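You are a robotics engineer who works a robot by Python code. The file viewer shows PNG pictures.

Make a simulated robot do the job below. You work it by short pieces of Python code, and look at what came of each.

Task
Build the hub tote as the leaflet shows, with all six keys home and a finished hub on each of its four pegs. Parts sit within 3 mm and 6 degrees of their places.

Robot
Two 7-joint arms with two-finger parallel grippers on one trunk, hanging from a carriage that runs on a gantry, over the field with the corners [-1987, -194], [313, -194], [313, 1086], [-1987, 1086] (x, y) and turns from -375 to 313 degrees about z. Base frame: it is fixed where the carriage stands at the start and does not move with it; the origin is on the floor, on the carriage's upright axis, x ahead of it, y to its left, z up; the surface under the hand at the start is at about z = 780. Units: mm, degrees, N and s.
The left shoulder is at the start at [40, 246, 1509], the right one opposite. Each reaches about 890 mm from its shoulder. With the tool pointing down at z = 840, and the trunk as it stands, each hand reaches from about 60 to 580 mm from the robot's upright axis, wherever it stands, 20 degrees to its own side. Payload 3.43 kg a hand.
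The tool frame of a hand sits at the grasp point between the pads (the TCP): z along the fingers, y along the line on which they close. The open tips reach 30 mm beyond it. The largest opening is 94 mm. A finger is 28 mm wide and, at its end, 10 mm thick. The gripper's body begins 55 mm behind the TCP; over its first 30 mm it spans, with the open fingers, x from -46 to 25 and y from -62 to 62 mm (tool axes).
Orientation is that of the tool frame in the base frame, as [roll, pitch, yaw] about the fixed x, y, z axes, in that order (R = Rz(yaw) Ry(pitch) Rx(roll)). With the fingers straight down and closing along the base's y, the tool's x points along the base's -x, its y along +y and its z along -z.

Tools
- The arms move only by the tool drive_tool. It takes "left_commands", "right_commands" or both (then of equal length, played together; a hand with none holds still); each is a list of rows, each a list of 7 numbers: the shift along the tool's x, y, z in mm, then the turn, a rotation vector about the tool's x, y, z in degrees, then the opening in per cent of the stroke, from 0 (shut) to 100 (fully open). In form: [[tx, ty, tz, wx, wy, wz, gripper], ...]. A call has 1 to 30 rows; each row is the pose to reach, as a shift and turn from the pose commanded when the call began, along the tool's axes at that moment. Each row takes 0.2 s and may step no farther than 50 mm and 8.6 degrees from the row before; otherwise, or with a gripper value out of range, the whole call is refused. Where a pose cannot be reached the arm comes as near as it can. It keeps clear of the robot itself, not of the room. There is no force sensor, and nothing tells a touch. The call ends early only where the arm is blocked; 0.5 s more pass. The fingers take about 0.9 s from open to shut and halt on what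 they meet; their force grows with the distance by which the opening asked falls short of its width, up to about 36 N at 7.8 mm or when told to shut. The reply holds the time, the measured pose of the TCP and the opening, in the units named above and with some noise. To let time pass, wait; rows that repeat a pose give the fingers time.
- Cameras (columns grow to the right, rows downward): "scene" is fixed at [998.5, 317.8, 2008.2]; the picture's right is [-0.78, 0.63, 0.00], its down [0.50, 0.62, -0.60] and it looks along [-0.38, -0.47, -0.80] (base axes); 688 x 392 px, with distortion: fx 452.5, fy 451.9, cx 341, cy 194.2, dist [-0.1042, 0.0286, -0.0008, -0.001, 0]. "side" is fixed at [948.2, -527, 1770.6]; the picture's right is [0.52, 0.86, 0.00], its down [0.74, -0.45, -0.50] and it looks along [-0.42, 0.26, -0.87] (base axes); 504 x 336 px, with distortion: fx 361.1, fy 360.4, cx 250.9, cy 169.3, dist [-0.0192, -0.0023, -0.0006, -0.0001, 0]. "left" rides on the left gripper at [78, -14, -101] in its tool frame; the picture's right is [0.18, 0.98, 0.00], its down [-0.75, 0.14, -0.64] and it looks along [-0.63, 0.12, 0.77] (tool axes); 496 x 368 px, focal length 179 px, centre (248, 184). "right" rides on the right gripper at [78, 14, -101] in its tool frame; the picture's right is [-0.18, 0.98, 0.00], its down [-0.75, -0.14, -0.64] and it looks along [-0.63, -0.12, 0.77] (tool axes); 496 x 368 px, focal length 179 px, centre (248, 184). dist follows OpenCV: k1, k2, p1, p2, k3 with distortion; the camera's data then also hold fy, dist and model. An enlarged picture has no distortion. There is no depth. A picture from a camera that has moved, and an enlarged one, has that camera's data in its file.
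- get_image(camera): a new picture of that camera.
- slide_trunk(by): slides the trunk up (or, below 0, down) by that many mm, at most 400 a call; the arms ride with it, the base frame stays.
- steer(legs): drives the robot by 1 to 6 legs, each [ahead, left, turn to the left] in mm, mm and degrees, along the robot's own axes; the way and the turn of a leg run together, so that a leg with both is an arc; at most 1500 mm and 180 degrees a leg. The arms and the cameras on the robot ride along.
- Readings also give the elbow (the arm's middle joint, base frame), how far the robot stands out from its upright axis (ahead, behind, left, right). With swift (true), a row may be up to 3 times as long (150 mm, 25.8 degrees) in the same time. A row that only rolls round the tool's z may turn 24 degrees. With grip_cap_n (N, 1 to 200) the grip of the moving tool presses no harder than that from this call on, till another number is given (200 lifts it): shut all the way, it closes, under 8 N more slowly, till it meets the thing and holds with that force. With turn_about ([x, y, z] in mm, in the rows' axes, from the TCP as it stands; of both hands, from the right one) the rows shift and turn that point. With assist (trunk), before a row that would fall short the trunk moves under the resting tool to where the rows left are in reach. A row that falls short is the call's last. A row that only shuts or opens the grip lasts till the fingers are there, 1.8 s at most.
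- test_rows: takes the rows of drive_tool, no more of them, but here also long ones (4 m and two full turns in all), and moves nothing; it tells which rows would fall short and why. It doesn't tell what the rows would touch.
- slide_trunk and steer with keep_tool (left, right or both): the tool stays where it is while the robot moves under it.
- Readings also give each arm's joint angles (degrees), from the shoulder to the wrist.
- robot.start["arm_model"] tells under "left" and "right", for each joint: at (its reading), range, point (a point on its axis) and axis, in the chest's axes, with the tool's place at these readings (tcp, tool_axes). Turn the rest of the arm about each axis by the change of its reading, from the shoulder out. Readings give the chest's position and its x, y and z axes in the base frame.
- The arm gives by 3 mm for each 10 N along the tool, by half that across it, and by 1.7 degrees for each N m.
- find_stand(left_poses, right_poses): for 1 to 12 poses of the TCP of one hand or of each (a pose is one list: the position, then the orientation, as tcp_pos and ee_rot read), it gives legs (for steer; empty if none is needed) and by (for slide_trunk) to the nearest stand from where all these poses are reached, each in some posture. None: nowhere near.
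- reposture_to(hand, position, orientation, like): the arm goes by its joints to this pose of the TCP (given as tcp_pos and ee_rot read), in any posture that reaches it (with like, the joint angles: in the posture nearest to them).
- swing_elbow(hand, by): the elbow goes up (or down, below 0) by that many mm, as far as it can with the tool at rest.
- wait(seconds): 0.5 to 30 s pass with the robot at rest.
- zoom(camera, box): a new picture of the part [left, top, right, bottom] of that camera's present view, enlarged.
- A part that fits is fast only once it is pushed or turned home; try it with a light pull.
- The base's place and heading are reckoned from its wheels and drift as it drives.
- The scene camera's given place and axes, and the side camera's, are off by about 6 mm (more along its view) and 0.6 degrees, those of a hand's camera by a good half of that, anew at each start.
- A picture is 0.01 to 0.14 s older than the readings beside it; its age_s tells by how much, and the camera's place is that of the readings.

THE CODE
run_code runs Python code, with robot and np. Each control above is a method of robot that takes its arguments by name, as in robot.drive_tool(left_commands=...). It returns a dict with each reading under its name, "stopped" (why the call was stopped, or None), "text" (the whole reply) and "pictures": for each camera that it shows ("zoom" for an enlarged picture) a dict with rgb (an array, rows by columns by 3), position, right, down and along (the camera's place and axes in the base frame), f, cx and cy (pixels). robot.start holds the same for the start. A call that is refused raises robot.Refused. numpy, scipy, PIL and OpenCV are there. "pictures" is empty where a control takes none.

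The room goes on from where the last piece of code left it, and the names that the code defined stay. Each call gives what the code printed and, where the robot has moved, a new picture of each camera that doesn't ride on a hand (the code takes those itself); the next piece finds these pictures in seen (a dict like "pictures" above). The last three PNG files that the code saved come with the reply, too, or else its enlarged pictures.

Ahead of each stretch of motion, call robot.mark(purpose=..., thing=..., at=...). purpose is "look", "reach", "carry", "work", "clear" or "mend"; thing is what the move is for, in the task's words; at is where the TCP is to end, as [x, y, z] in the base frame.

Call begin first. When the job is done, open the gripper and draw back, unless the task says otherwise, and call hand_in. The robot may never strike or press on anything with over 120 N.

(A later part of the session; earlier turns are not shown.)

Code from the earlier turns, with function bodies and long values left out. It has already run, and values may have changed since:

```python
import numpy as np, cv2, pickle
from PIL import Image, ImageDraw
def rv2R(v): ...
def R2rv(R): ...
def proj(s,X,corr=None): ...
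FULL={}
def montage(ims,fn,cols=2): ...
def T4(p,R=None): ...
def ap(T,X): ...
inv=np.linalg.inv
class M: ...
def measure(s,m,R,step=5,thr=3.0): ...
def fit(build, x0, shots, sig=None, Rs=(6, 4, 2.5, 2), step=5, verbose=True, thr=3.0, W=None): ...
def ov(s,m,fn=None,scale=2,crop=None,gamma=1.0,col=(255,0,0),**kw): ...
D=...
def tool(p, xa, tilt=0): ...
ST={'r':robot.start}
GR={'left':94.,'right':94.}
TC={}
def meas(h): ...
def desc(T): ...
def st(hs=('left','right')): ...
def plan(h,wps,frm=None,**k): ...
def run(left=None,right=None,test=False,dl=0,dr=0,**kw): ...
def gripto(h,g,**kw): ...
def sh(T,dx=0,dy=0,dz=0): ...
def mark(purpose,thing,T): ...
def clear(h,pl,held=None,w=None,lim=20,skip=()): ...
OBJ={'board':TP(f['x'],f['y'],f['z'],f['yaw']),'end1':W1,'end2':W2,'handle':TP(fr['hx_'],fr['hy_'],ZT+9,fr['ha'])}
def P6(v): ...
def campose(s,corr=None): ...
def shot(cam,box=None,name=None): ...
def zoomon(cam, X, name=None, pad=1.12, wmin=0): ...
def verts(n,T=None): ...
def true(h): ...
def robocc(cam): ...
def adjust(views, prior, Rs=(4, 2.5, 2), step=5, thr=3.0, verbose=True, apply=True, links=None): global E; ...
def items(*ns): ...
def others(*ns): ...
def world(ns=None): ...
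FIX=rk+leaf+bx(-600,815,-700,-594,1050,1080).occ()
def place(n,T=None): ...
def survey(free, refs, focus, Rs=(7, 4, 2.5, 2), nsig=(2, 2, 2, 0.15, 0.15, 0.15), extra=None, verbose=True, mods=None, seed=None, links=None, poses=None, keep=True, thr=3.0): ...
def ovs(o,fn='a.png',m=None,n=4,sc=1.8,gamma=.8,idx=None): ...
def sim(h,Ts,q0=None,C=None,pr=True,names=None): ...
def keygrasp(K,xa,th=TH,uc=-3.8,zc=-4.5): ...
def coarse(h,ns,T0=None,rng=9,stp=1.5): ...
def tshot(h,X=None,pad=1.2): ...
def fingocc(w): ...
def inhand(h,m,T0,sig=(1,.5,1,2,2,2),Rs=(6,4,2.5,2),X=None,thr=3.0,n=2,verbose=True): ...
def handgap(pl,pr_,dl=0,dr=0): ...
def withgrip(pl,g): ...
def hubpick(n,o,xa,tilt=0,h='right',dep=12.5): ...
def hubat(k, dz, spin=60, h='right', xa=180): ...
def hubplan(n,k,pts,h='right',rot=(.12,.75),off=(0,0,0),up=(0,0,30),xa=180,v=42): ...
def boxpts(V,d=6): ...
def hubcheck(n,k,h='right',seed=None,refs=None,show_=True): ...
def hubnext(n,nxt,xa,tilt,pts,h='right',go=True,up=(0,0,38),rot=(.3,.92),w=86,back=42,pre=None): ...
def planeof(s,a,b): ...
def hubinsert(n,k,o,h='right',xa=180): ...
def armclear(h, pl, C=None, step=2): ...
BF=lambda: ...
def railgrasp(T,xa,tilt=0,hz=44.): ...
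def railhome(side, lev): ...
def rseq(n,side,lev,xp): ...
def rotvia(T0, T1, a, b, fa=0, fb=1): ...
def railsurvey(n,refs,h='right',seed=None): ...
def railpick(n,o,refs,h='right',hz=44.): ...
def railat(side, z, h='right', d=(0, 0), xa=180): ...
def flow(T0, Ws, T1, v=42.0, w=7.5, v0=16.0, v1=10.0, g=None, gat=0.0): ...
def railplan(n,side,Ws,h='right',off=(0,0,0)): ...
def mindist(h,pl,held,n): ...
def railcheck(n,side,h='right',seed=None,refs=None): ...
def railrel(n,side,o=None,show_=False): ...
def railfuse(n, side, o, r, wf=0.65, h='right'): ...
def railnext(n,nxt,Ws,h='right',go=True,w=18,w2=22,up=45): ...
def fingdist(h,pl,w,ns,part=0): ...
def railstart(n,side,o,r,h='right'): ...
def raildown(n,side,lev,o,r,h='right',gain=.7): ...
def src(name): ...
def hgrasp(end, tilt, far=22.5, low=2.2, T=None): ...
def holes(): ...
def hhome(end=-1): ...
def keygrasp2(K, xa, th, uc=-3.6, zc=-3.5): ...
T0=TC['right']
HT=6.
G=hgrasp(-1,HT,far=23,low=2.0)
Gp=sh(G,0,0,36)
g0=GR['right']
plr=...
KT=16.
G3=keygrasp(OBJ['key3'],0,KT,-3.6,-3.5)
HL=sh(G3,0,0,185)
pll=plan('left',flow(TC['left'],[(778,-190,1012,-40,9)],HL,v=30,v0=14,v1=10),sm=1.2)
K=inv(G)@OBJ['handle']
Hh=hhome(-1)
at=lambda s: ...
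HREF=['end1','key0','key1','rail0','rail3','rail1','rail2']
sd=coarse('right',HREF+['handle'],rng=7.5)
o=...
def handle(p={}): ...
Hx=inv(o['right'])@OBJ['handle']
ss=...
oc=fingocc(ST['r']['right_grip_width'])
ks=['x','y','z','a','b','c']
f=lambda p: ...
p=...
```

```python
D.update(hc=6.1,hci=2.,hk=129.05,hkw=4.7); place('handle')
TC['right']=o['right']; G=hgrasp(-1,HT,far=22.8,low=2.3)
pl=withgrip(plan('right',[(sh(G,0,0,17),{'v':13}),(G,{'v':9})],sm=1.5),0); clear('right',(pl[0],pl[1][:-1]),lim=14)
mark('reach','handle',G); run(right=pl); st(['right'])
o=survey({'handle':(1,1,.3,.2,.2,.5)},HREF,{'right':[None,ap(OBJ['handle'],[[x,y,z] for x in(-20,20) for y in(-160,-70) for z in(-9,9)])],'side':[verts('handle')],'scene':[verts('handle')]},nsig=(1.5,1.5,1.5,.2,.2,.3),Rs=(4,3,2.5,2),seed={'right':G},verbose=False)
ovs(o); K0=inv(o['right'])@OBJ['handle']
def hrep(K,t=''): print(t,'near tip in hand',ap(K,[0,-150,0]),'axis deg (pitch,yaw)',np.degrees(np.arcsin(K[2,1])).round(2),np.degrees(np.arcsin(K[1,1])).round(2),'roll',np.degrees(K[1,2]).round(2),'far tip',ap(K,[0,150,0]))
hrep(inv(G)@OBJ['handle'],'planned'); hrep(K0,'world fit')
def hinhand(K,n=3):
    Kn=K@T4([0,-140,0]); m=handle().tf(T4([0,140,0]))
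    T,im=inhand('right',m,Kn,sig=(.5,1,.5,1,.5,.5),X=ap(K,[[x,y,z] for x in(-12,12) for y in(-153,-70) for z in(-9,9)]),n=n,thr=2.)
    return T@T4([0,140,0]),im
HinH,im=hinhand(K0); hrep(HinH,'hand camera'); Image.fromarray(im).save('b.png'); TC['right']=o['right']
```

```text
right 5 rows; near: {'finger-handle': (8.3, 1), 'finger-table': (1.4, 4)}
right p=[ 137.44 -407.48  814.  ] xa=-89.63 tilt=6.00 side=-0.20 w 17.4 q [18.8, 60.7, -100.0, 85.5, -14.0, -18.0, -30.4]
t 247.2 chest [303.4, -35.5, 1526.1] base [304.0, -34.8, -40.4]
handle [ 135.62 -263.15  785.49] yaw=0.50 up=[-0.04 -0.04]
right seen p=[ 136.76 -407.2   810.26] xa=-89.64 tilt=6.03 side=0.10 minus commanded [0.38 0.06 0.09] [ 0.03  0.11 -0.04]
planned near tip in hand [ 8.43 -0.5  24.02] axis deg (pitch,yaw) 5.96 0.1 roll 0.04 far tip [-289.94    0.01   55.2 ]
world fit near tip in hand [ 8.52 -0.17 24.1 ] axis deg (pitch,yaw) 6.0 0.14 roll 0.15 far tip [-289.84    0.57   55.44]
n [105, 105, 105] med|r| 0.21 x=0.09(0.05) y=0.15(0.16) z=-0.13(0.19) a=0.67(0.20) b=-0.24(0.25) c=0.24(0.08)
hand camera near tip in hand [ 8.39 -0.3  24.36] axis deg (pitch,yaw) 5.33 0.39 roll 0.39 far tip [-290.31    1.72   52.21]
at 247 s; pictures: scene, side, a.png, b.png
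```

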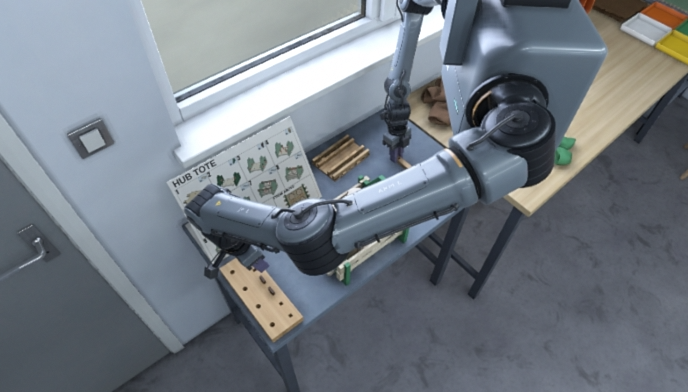

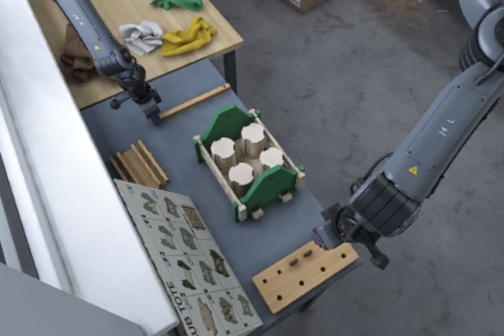

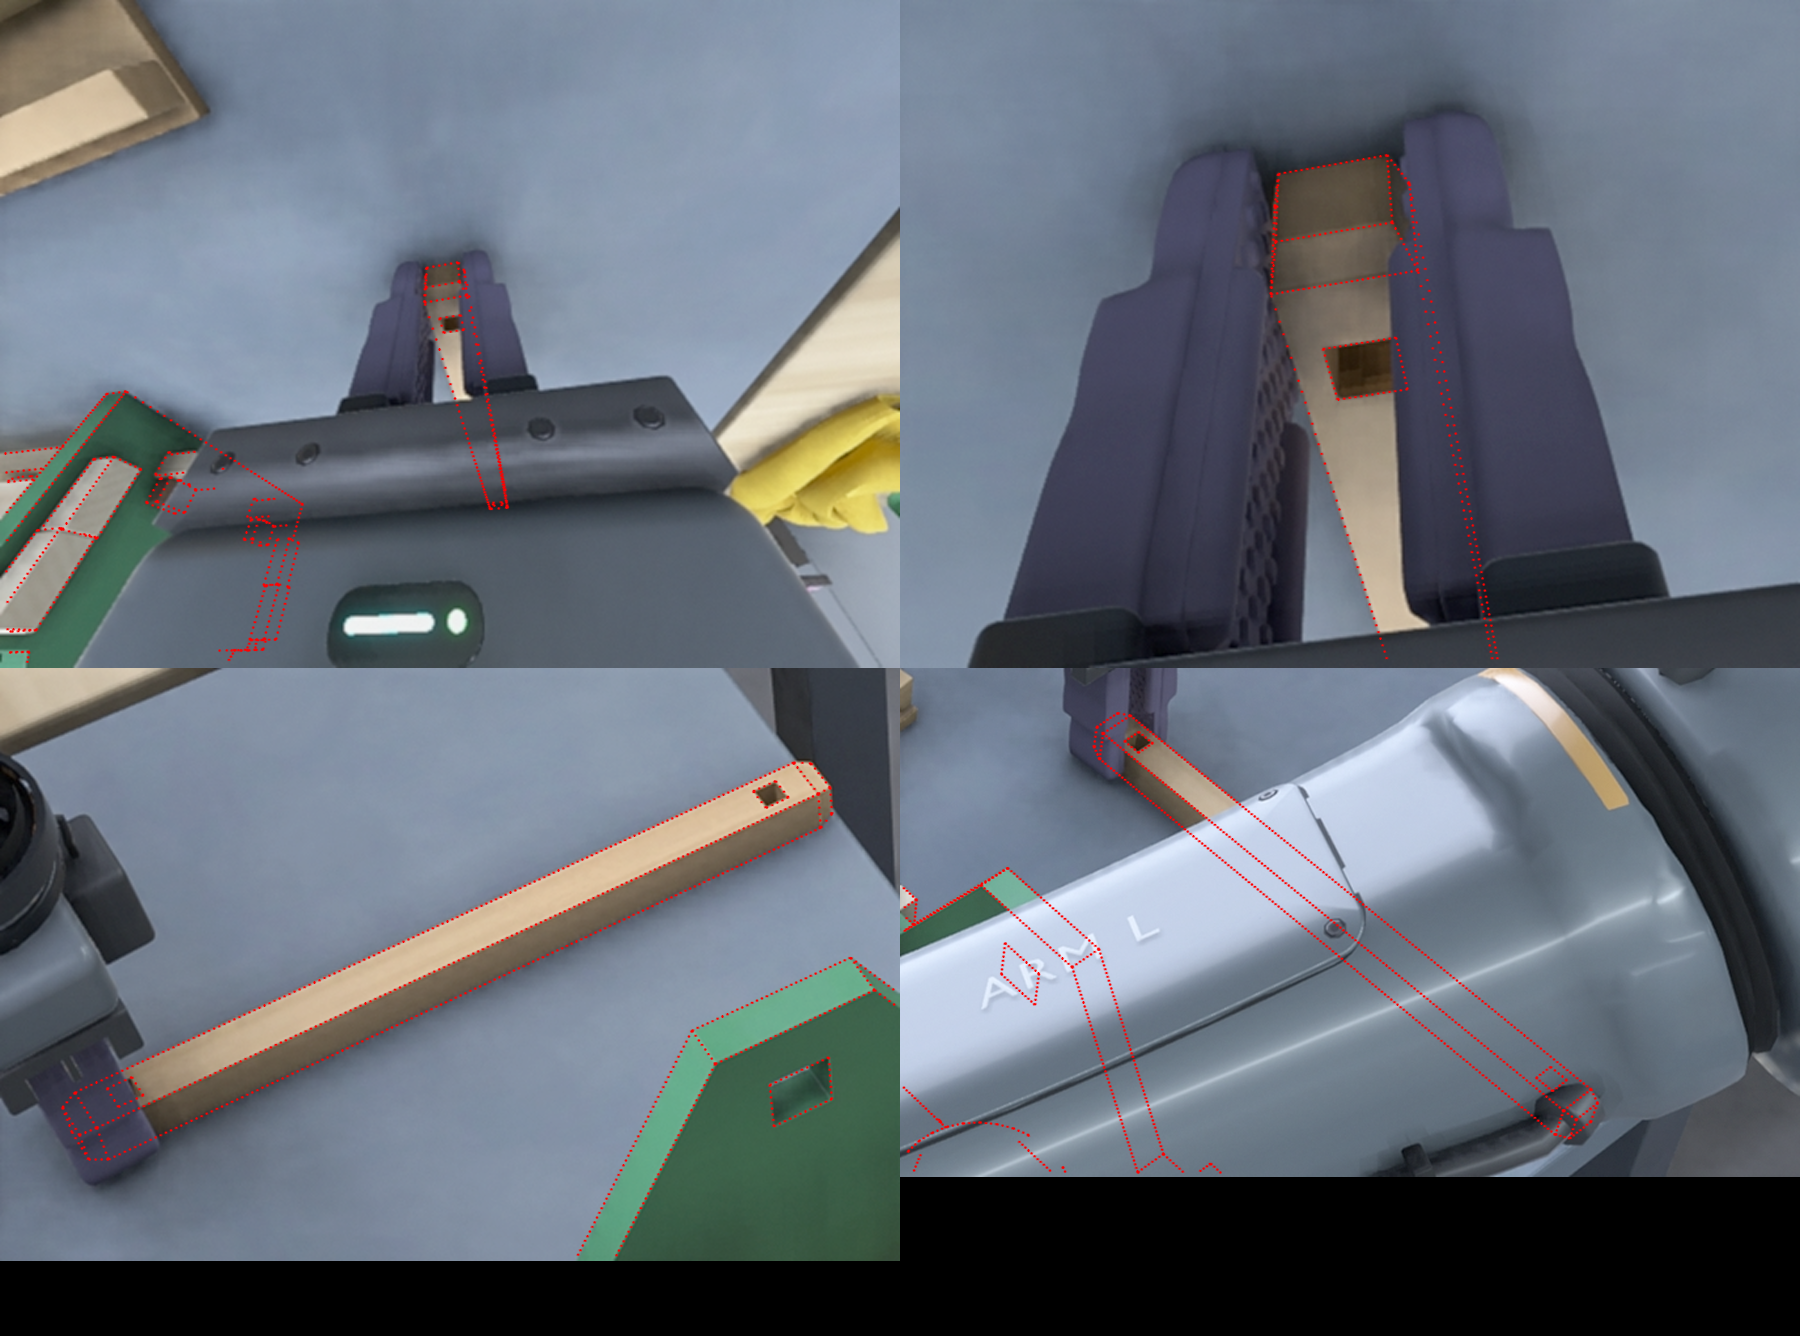

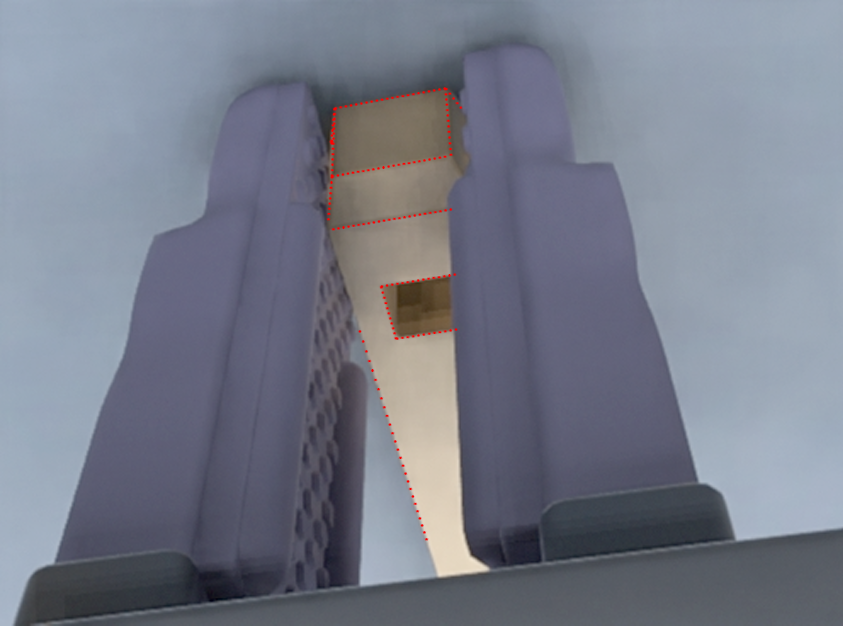

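```python
HinH0=HinH.copy(); HK0=K0.copy(); T0=TC['right']
W1=tool([128,-398,T0[2,3]+62],264,HT)
pl=plan('right',flow(T0,[(*(T0[:3,3]+[0,0,22]),270.3,HT)],W1,v=22,v0=8,v1=14),sm=1.2); print(len(pl[1]))
mark('carry','handle',W1); run(right=pl); st(['right'])
OBJ['handle']=TC['right']@HK0
HinH,im=hinhand(HK0); hrep(HinH0,'before'); hrep(HinH,'now'); Image.fromarray(im).save('b.png')
sd=coarse('right',HREF,rng=6); OBJ['handle']=sd@HK0
o=survey({},HREF,{'right':[None]},nsig=(1.5,1.5,1.5,.2,.2,.3),Rs=(4,3,2.5,2),seed={'right':sd},verbose=False); OBJ['handle']=o['right']@HK0
o2=survey({'handle':(.5,.5,.5,.7,.3,.4)},['end1'],{'side':[verts('handle')],'scene':[verts('handle')]},Rs=(7,4,3,2.5,2),verbose=False,keep=False)
hrep(inv(o['right'])@o2['handle'],'fixed cameras'); OBJ['handle']=o2['handle']
montage([ov(s,world(),None,800/s['rgb'].shape[1],gamma=.8) for s in o['views'][:1]+o2['views']],'a.png')
```

```text
5
right p=[ 129.14 -398.27  874.  ] xa=-96.01 tilt=5.60 side=-0.10 w 17.4 q [18.3, 70.7, -98.4, 100.5, -14.4, -23.5, -24.8]
t 248.5 chest [303.3, -35.5, 1526.1] base [304.0, -34.8, -40.4]
n [105, 105, 105] med|r| 0.17 x=-0.11(0.04) y=-0.62(0.13) z=0.65(0.17) a=-0.39(0.17) b=0.20(0.21) c=0.07(0.08)
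before near tip in hand [ 8.39 -0.3  24.36] axis deg (pitch,yaw) 5.33 0.39 roll 0.39 far tip [-290.31    1.72   52.21]
now near tip in hand [ 9.06 -0.07 23.32] axis deg (pitch,yaw) 6.39 0.21 roll -0.05 far tip [-289.08    1.01   56.69]
right coarse (np.float64(13.127178707615137), array([-3., -3.,  0.]))
right seen p=[ 125.88 -399.99  871.75] xa=-95.96 tilt=5.91 side=-0.05 minus commanded [-2.12 -1.99 -0.51] [-0.09 -0.04  0.04]
handle [ 142.82 -255.78  845.23] yaw=-6.11 up=[ 0.13 -0.12]
fixed cameras near tip in hand [ 7.55 -1.45 26.16] axis deg (pitch,yaw) 5.81 -0.16 roll -0.19 far tip [-290.91   -2.26   56.51]
at 249 s; pictures: scene, side, b.png, a.png
```

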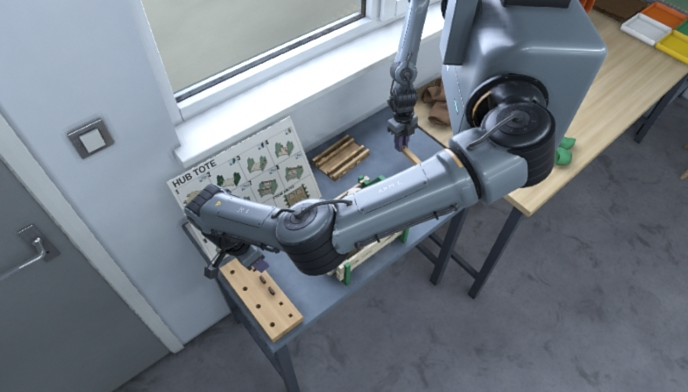

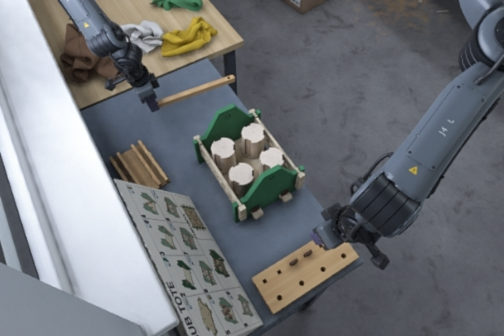

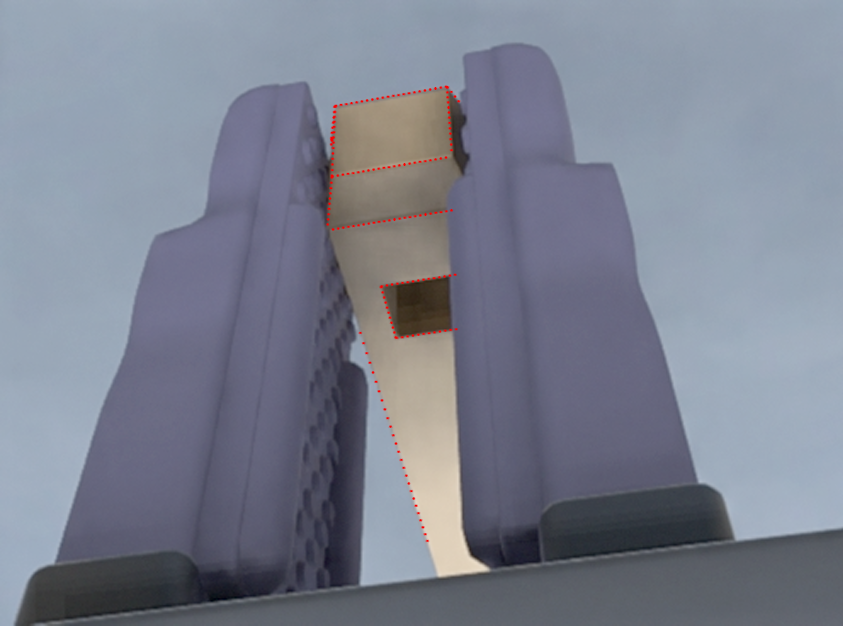

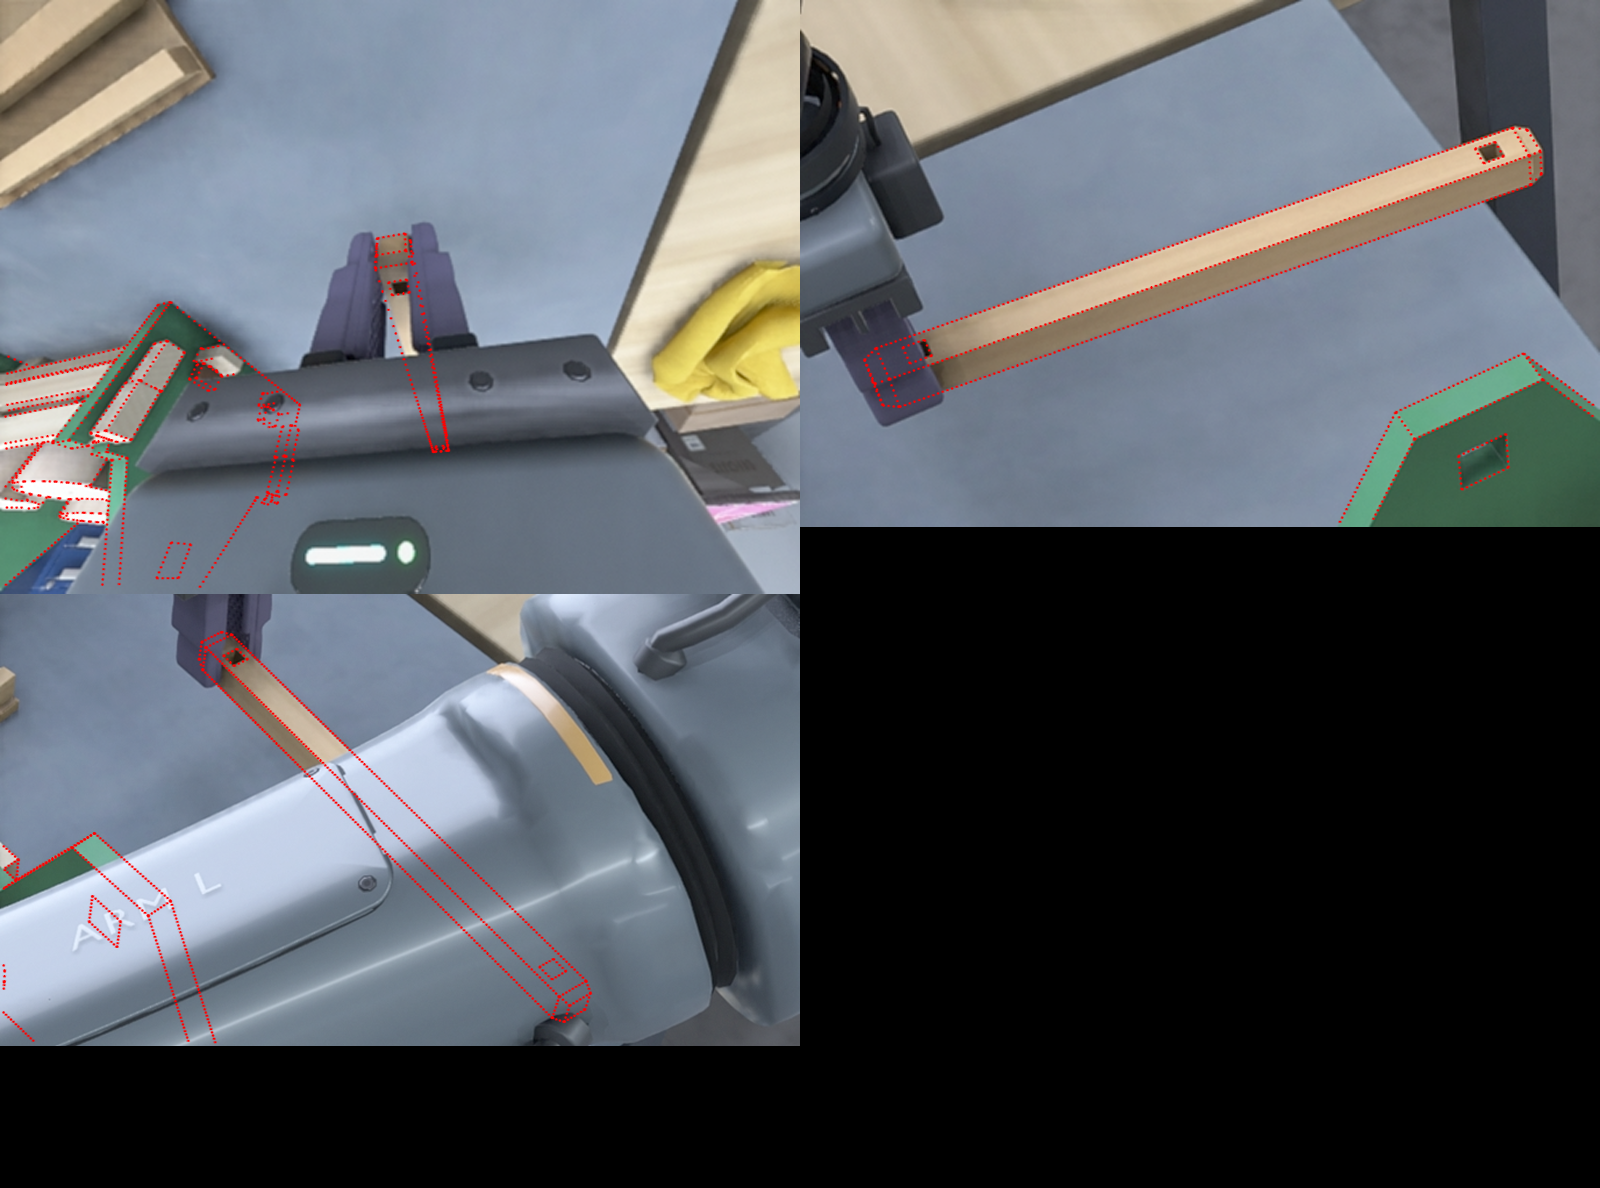

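```python
HinH=HK0.copy(); TC['right']=o2['handle']@inv(HinH); print(desc(TC['right']))
def hat(s,dy=0,dz=0): return sh(hhome(-1)@T4([0,s,0]),0,dy,dz)@inv(HinH)
T0=TC['right']; T1=hat(-303); print(desc(T1))
pl=plan('right',flow(T0,[(100,-362,912,246,HT),(62,-305,952,218,HT),(32,-258,969,192,HT)],T1,v=40,w=6.5,v0=14,v1=10),sm=1.3)
clear('right',pl,held=handle().tf(HinH),w=18,skip=('handle',),lim=70); armclear('right',pl); run(right=pl,test=True)
print(np.array([ap(T@HinH,[0,150,0]) for T,g in pl[1]]).round())
```

```text
p=[ 127.44 -399.05  869.82] xa=-96.25 tilt=6.10 side=0.29
p=[  29.77 -241.74  971.25] xa=179.44 tilt=6.07 side=0.15
right 15 rows; near: {'held-rail2': (35.1, 8), 'held-end1': (28.2, 13)}
forearm surface to {'sill': (74, 0)} end q [ -11.   75. -107.  119.   41.  -34.   27.]
test 15 rows: every row is in reach
[[ 166. -104.  851.]
 [ 186.  -97.  866.]
 [ 207.  -94.  880.]
 [ 227.  -93.  891.]
 [ 246.  -96.  902.]
 [ 263. -102.  912.]
 [ 279. -111.  920.]
 [ 292. -122.  926.]
 [ 302. -136.  932.]
 [ 309. -152.  937.]
 [ 314. -170.  941.]
 [ 318. -190.  943.]
 [ 322. -212.  945.]
 [ 324. -235.  946.]
 [ 324. -244.  947.]]
at 249 s; pictures: scene, side
```

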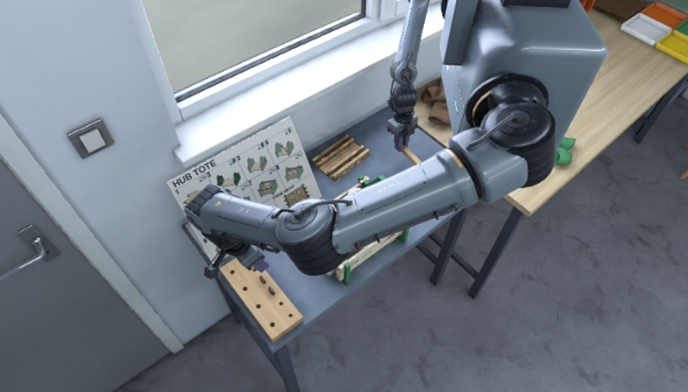

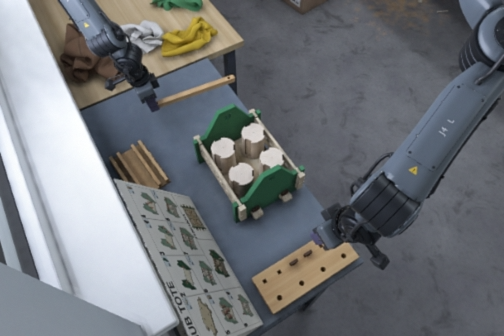

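```python
mark('carry','handle',T1); run(right=pl); st(['right'])
def hrel(T,t=''):
    d=inv(hhome(-1))@T; out=[]
    for y in(-150,0,150): q=ap(d,[0,y,0]); out.append((-q[0],q[2]))
    print(t,'s=%.1f | near y %.2f z %.2f | mid y %.2f z %.2f | tip y %.2f z %.2f | roll %.2f'%(d[1,3],*np.ravel(out),np.degrees(d[0,2])))
OBJ['handle']=TC['right']@HinH; hrel(OBJ['handle'],'commanded'); hrel(meas('right')@HinH,'reading')
tipp=lambda:ap(OBJ['handle'],[[x,y,z] for x in(-35,35) for y in(70,200) for z in(-20,30)])
nearp=lambda:ap(OBJ['handle'],[[x,y,z] for x in(-20,20) for y in(-150,0) for z in(-10,10)])
o2=survey({'handle':(4,4,4,.7,.3,.7)},['end1'],{'side':[verts('handle'),tipp(),nearp()],'scene':[verts('handle')]},Rs=(16,10,7,4,3,2.5,2),verbose=False,keep=False)
hrel(o2['handle'],'fixed'); OBJ['handle']=o2['handle']
montage([ov(s,world(),None,800/s['rgb'].shape[1],gamma=.8) for s in o2['views']+[shot('right'),shot('left')]],'a.png')
```

```text
right p=[  29.06 -240.37  975.2 ] xa=179.68 tilt=6.50 side=-0.10 w 17.4 q [-8.7, 75.1, -111.4, 120.0, 43.0, -34.0, 26.2]
t 251.9 chest [304.2, -34.4, 1524.6] base [304.0, -34.8, -40.4]
commanded s=-303.0 | near y 0.00 z 0.00 | mid y -0.00 z 0.00 | tip y -0.00 z 0.00 | roll -0.00
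reading s=-303.5 | near y 1.23 z 3.91 | mid y 1.88 z 5.04 | tip y 2.52 z 6.17 | roll -0.25
handle [ 171.94 -239.41  946.79] yaw=-89.95 up=[-0.22 -0.57]
fixed s=-304.9 | near y 2.23 z -0.17 | mid y 3.46 z 0.22 | tip y 4.69 z 0.62 | roll 0.57
at 252 s; pictures: scene, side, a.png
```

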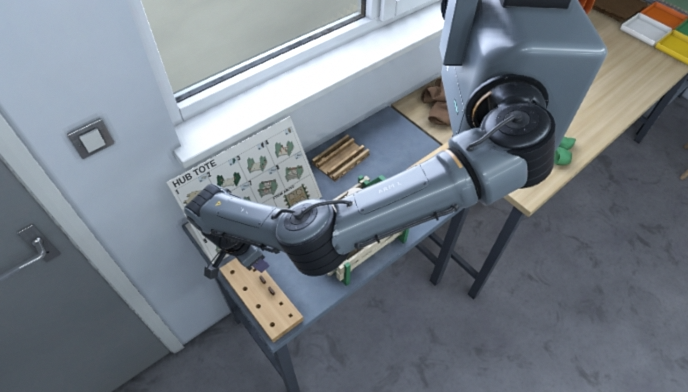

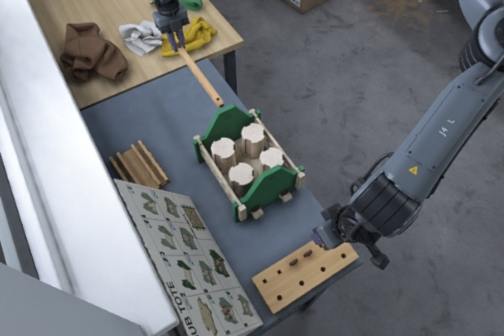

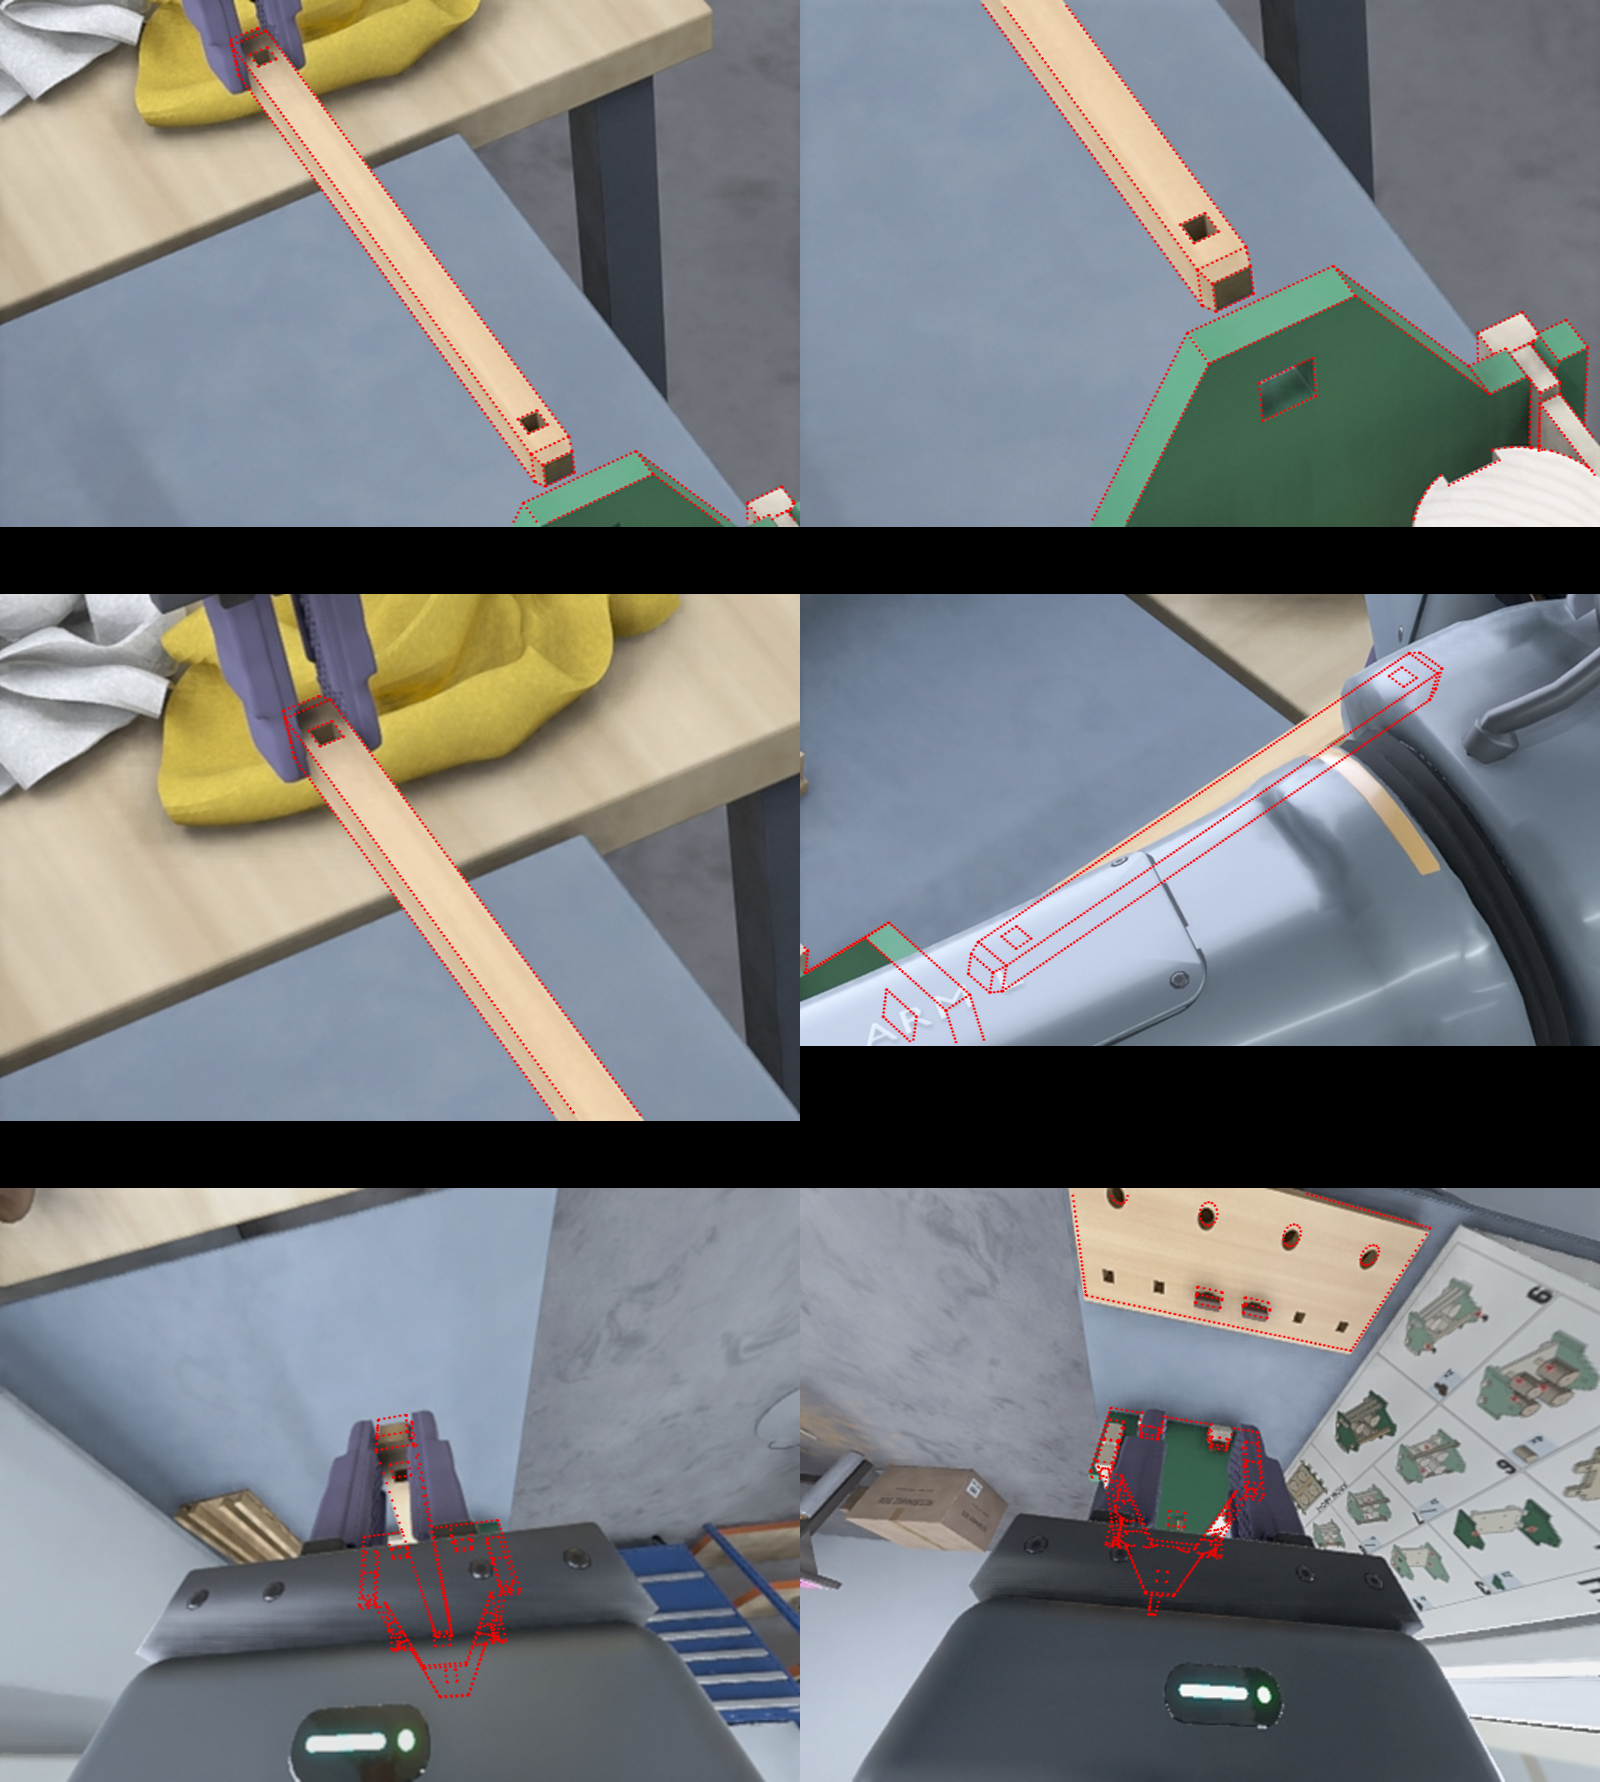

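```python
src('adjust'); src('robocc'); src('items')
Ts=[]
for i in range(12):
    Ts.append(true('right'))
    if i<4: print(desc(Ts[-1]))
def avgT(Ts): 
    rv=np.mean([R2rv(Ts[0][:3,:3].T@T[:3,:3]) for T in Ts],0); return T4(np.mean([T[:3,3] for T in Ts],0),Ts[0][:3,:3]@rv2R(rv))
Ta=avgT(Ts); print('avg',desc(Ta)); hrel(Ta@HinH,'camera data')
s=zoomon('scene',ap(OBJ['handle'],[[0,-95,9],[0,90,9]]),pad=1.1)
m=M(); m.loop([[9,-85,9],[9,70,9]],False); mm=m.tf(OBJ['handle'])
I,T_,u,n,w=measure(s,mm,5,5,3.); Eg=mm.segs(campose(s)[0]); X=Eg[I,0]*(1-T_[:,None])+Eg[I,1]*T_[:,None]
r=((proj(s,X)-u)*n).sum(1); dz=((proj(s,X+[0,0,1])-proj(s,X))*n).sum(1); dy=((proj(s,X+[0,1,0])-proj(s,X))*n).sum(1)
print(np.c_[X[:,0],r,dz,dy][::5].round(2))
ov(s,mm,'a.png',2);
```

```text
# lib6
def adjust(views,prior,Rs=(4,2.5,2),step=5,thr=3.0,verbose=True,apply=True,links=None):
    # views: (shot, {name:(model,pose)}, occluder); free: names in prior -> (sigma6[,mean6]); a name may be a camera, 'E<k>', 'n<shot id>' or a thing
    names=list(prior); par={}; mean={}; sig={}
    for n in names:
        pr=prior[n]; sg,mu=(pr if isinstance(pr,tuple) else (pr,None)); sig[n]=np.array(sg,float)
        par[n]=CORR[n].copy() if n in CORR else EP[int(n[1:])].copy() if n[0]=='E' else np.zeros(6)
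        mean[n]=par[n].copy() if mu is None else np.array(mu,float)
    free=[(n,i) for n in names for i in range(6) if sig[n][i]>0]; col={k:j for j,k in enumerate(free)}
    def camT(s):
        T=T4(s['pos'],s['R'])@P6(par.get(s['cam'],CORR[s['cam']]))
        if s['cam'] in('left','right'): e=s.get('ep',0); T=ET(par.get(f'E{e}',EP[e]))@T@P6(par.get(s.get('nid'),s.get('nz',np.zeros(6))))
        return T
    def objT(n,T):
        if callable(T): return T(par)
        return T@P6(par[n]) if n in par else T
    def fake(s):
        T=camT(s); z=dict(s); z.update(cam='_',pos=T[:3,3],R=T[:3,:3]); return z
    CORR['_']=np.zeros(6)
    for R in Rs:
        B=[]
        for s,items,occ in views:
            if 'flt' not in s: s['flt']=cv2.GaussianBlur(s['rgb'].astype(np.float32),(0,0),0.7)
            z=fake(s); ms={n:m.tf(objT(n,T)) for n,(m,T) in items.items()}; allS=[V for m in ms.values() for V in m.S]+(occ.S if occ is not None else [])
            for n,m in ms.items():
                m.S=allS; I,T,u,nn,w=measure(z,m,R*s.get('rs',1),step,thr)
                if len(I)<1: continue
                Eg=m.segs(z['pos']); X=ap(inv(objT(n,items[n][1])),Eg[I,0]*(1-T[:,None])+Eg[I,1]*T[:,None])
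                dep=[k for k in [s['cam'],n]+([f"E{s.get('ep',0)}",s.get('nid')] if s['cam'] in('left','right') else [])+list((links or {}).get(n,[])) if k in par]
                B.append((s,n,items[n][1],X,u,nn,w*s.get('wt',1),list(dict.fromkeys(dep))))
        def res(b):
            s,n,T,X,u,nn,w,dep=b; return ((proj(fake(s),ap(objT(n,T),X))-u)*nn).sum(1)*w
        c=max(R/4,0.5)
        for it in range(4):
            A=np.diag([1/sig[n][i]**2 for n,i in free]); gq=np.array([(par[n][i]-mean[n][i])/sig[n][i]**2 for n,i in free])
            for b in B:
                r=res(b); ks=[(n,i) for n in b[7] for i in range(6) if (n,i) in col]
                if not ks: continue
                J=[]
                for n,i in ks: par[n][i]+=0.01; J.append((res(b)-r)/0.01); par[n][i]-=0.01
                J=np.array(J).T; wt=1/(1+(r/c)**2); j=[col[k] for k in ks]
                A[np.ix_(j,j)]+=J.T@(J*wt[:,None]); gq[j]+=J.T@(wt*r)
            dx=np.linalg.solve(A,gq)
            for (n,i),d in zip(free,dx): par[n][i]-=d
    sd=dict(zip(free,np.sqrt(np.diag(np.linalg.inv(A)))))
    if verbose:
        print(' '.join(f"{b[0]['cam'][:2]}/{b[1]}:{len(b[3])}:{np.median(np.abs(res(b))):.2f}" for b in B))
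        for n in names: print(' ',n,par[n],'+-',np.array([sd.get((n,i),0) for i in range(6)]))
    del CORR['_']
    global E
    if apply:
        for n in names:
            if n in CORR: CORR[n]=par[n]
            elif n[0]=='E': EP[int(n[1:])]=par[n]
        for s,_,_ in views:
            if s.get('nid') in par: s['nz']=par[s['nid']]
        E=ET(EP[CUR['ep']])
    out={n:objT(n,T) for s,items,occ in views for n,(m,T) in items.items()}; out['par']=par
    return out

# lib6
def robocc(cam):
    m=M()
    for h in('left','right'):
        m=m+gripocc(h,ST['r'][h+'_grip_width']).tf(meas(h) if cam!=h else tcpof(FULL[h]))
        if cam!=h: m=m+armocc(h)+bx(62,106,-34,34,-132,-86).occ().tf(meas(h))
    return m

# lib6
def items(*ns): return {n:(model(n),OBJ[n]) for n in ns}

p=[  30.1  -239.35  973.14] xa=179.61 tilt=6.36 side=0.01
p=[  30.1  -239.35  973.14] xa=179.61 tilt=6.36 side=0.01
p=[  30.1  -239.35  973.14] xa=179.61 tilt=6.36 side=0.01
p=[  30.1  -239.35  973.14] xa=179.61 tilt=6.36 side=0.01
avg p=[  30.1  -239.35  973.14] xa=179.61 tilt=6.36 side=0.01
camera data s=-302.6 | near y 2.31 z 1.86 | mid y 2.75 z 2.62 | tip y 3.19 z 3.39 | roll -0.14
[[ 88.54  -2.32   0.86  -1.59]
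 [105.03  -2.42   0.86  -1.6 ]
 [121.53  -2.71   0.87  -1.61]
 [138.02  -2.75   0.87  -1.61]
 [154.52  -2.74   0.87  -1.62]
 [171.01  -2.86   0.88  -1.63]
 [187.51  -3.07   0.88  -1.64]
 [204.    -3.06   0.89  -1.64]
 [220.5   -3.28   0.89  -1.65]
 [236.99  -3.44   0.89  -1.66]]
at 252 s; pictures: a.png
```

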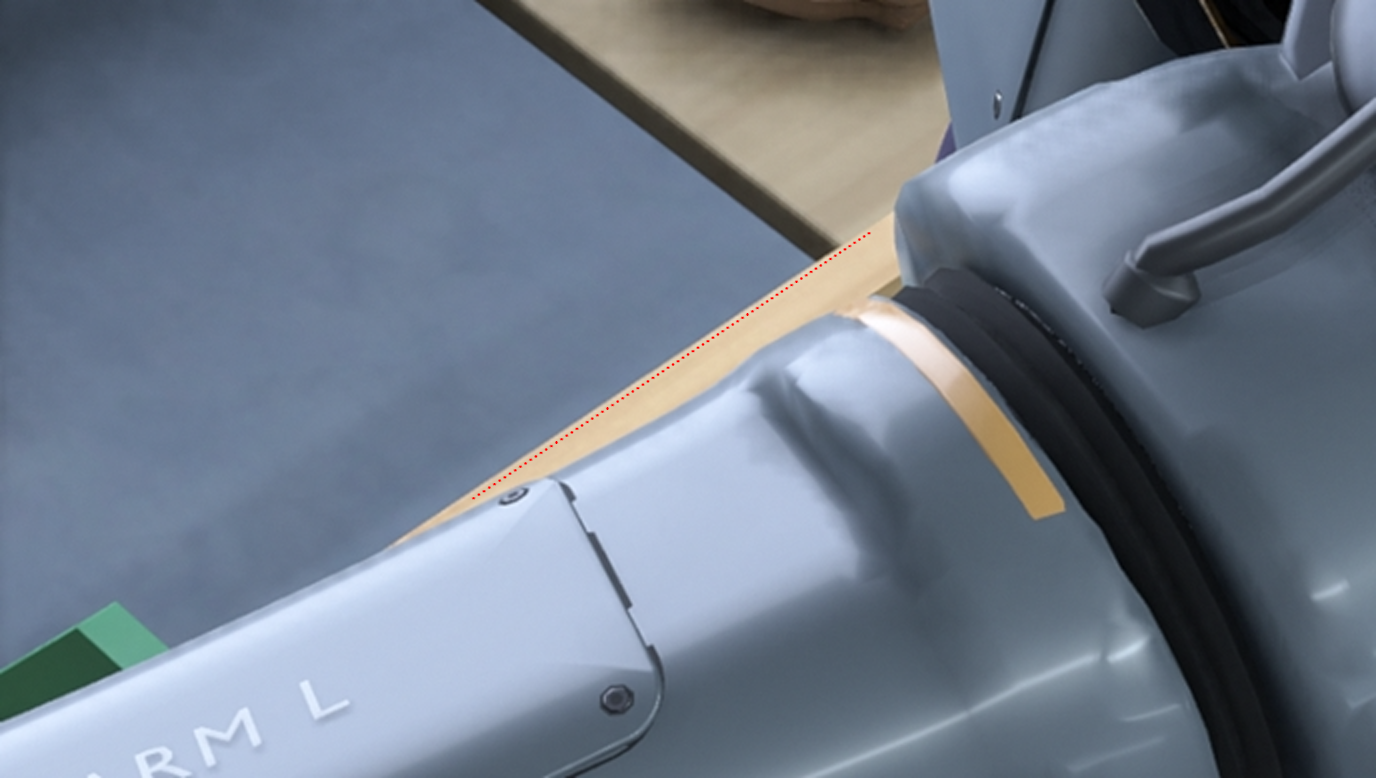

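```python
def orange(s,X):
    u=proj(s,X); H,W=s['rgb'].shape[:2]; ok=(u[:,0]>1)&(u[:,0]<W-2)&(u[:,1]>1)&(u[:,1]<H-2); u=np.clip(u,0,[W-1,H-1]).astype(int)
    c=cv2.GaussianBlur(s['rgb'],(0,0),.8)[u[:,1],u[:,0]].astype(float); return ok&(c[:,0]>c[:,2]*1.15)&(c[:,0]>110)
def hsurvey(T,sig=(2,2,2,.3,.2,.3),Rs=(6,4,3,2.5,2),more=(),show_=True,refs=('end1','end2')):
    OBJ['handle']=T; vs=[]; it=items('handle',*refs); occ=FIX+robocc('side')+others('handle',*refs)
    for k,X in enumerate([tipp(),nearp(),ap(T,[[x,y,z] for x in(-20,20) for y in(-60,90) for z in(-10,10)])]): vs.append((zoomon('side',X,f'side{k}_',pad=1.15),it,occ))
    ys=np.arange(-135,140,5.); Xe=ap(T,[[5.5,y,9] for y in ys]); s=FULL['scene']=shot('scene'); ok=orange(s,Xe)&(Xe[:,0]<345)
    if ok.sum()>3:
        s=zoomon('scene',ap(T,[[0,ys[ok].min()-15,9],[0,ys[ok].max()+15,9]]),'scene0_',pad=1.1); ok=orange(s,Xe)&(Xe[:,0]<335); m=M()
        for y,a,b in zip(ys,ok[:-1],ok[1:]):
            if a and b: m.loop([[9,y,9],[9,y+5,9]],False)
        print('scene sees x',Xe[ok,0].min().round(),Xe[ok,0].max().round())
        if ok.sum()>3: s['wt']=1.5; vs.append((s,{'handle':(m,T)},None))
    vs+=list(more)
    o=adjust(vs,{'handle':np.array(sig,float)},Rs=Rs,verbose=True,step=4); OBJ['handle']=o['handle']; o['views']=[v[0] for v in vs]
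    if show_: montage([ov(s,world(),None,800/s['rgb'].shape[1],gamma=.8) for s in o['views']],'a.png')
    return o
o2=hsurvey(Ta@HinH); hrel(o2['handle'],'fixed')
Hest=o2['handle']; KOFF=Hest@inv(Ta@HinH)   # world offset of the arm's own data
TC['right']=Hest@inv(HinH)
pl=plan('right',[(hat(-292),{'v':7}),(hat(-281),{'v':5})],sm=1); print(len(pl[1]))
mark('carry','handle',pl[1][-1][0]); run(right=pl); st(['right'])
Ta=true('right'); hrel(KOFF@Ta@HinH,'camera data'); o2=hsurvey(KOFF@Ta@HinH,sig=(1,1,1,.2,.1,.2)); hrel(o2['handle'],'fixed')
```

```text
scene sees x 84.0 249.0
si/handle:208:0.13 si/end1:261:0.16 si/handle:234:0.15 si/handle:315:0.15 si/end1:17:0.13 sc/handle:33:0.08
  handle [-0.09 -0.59 -0.44  0.05  0.61  0.22] +- [0.03 0.15 0.09 0.05 0.13 0.02]
fixed s=-303.2 | near y 1.82 z 1.28 | mid y 2.84 z 2.18 | tip y 3.85 z 3.08 | roll 0.47
5
right p=[  52.46 -242.97  973.3 ] xa=179.22 tilt=6.10 side=-0.69 w 17.4 q [-7.5, 74.2, -109.8, 121.8, 41.9, -37.7, 25.8]
t 253.2 chest [304.2, -34.5, 1524.6] base [304.0, -34.8, -40.4]
camera data s=-282.2 | near y -0.21 z 0.11 | mid y -0.10 z 0.16 | tip y 0.00 z 0.21 | roll -0.35
scene sees x 80.0 260.0
si/handle:163:0.12 si/end1:278:0.22 si/handle:234:0.16 si/handle:297:0.14 si/end1:70:0.13 sc/handle:36:0.14
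  handle [ 0.49  0.91  0.14 -0.04  0.13 -0.13] +- [0.03 0.18 0.09 0.06 0.09 0.03]
fixed s=-281.3 | near y -0.35 z 0.36 | mid y -0.60 z 0.31 | tip y -0.84 z 0.25 | roll -0.22
at 253 s; pictures: scene, side, a.png
```

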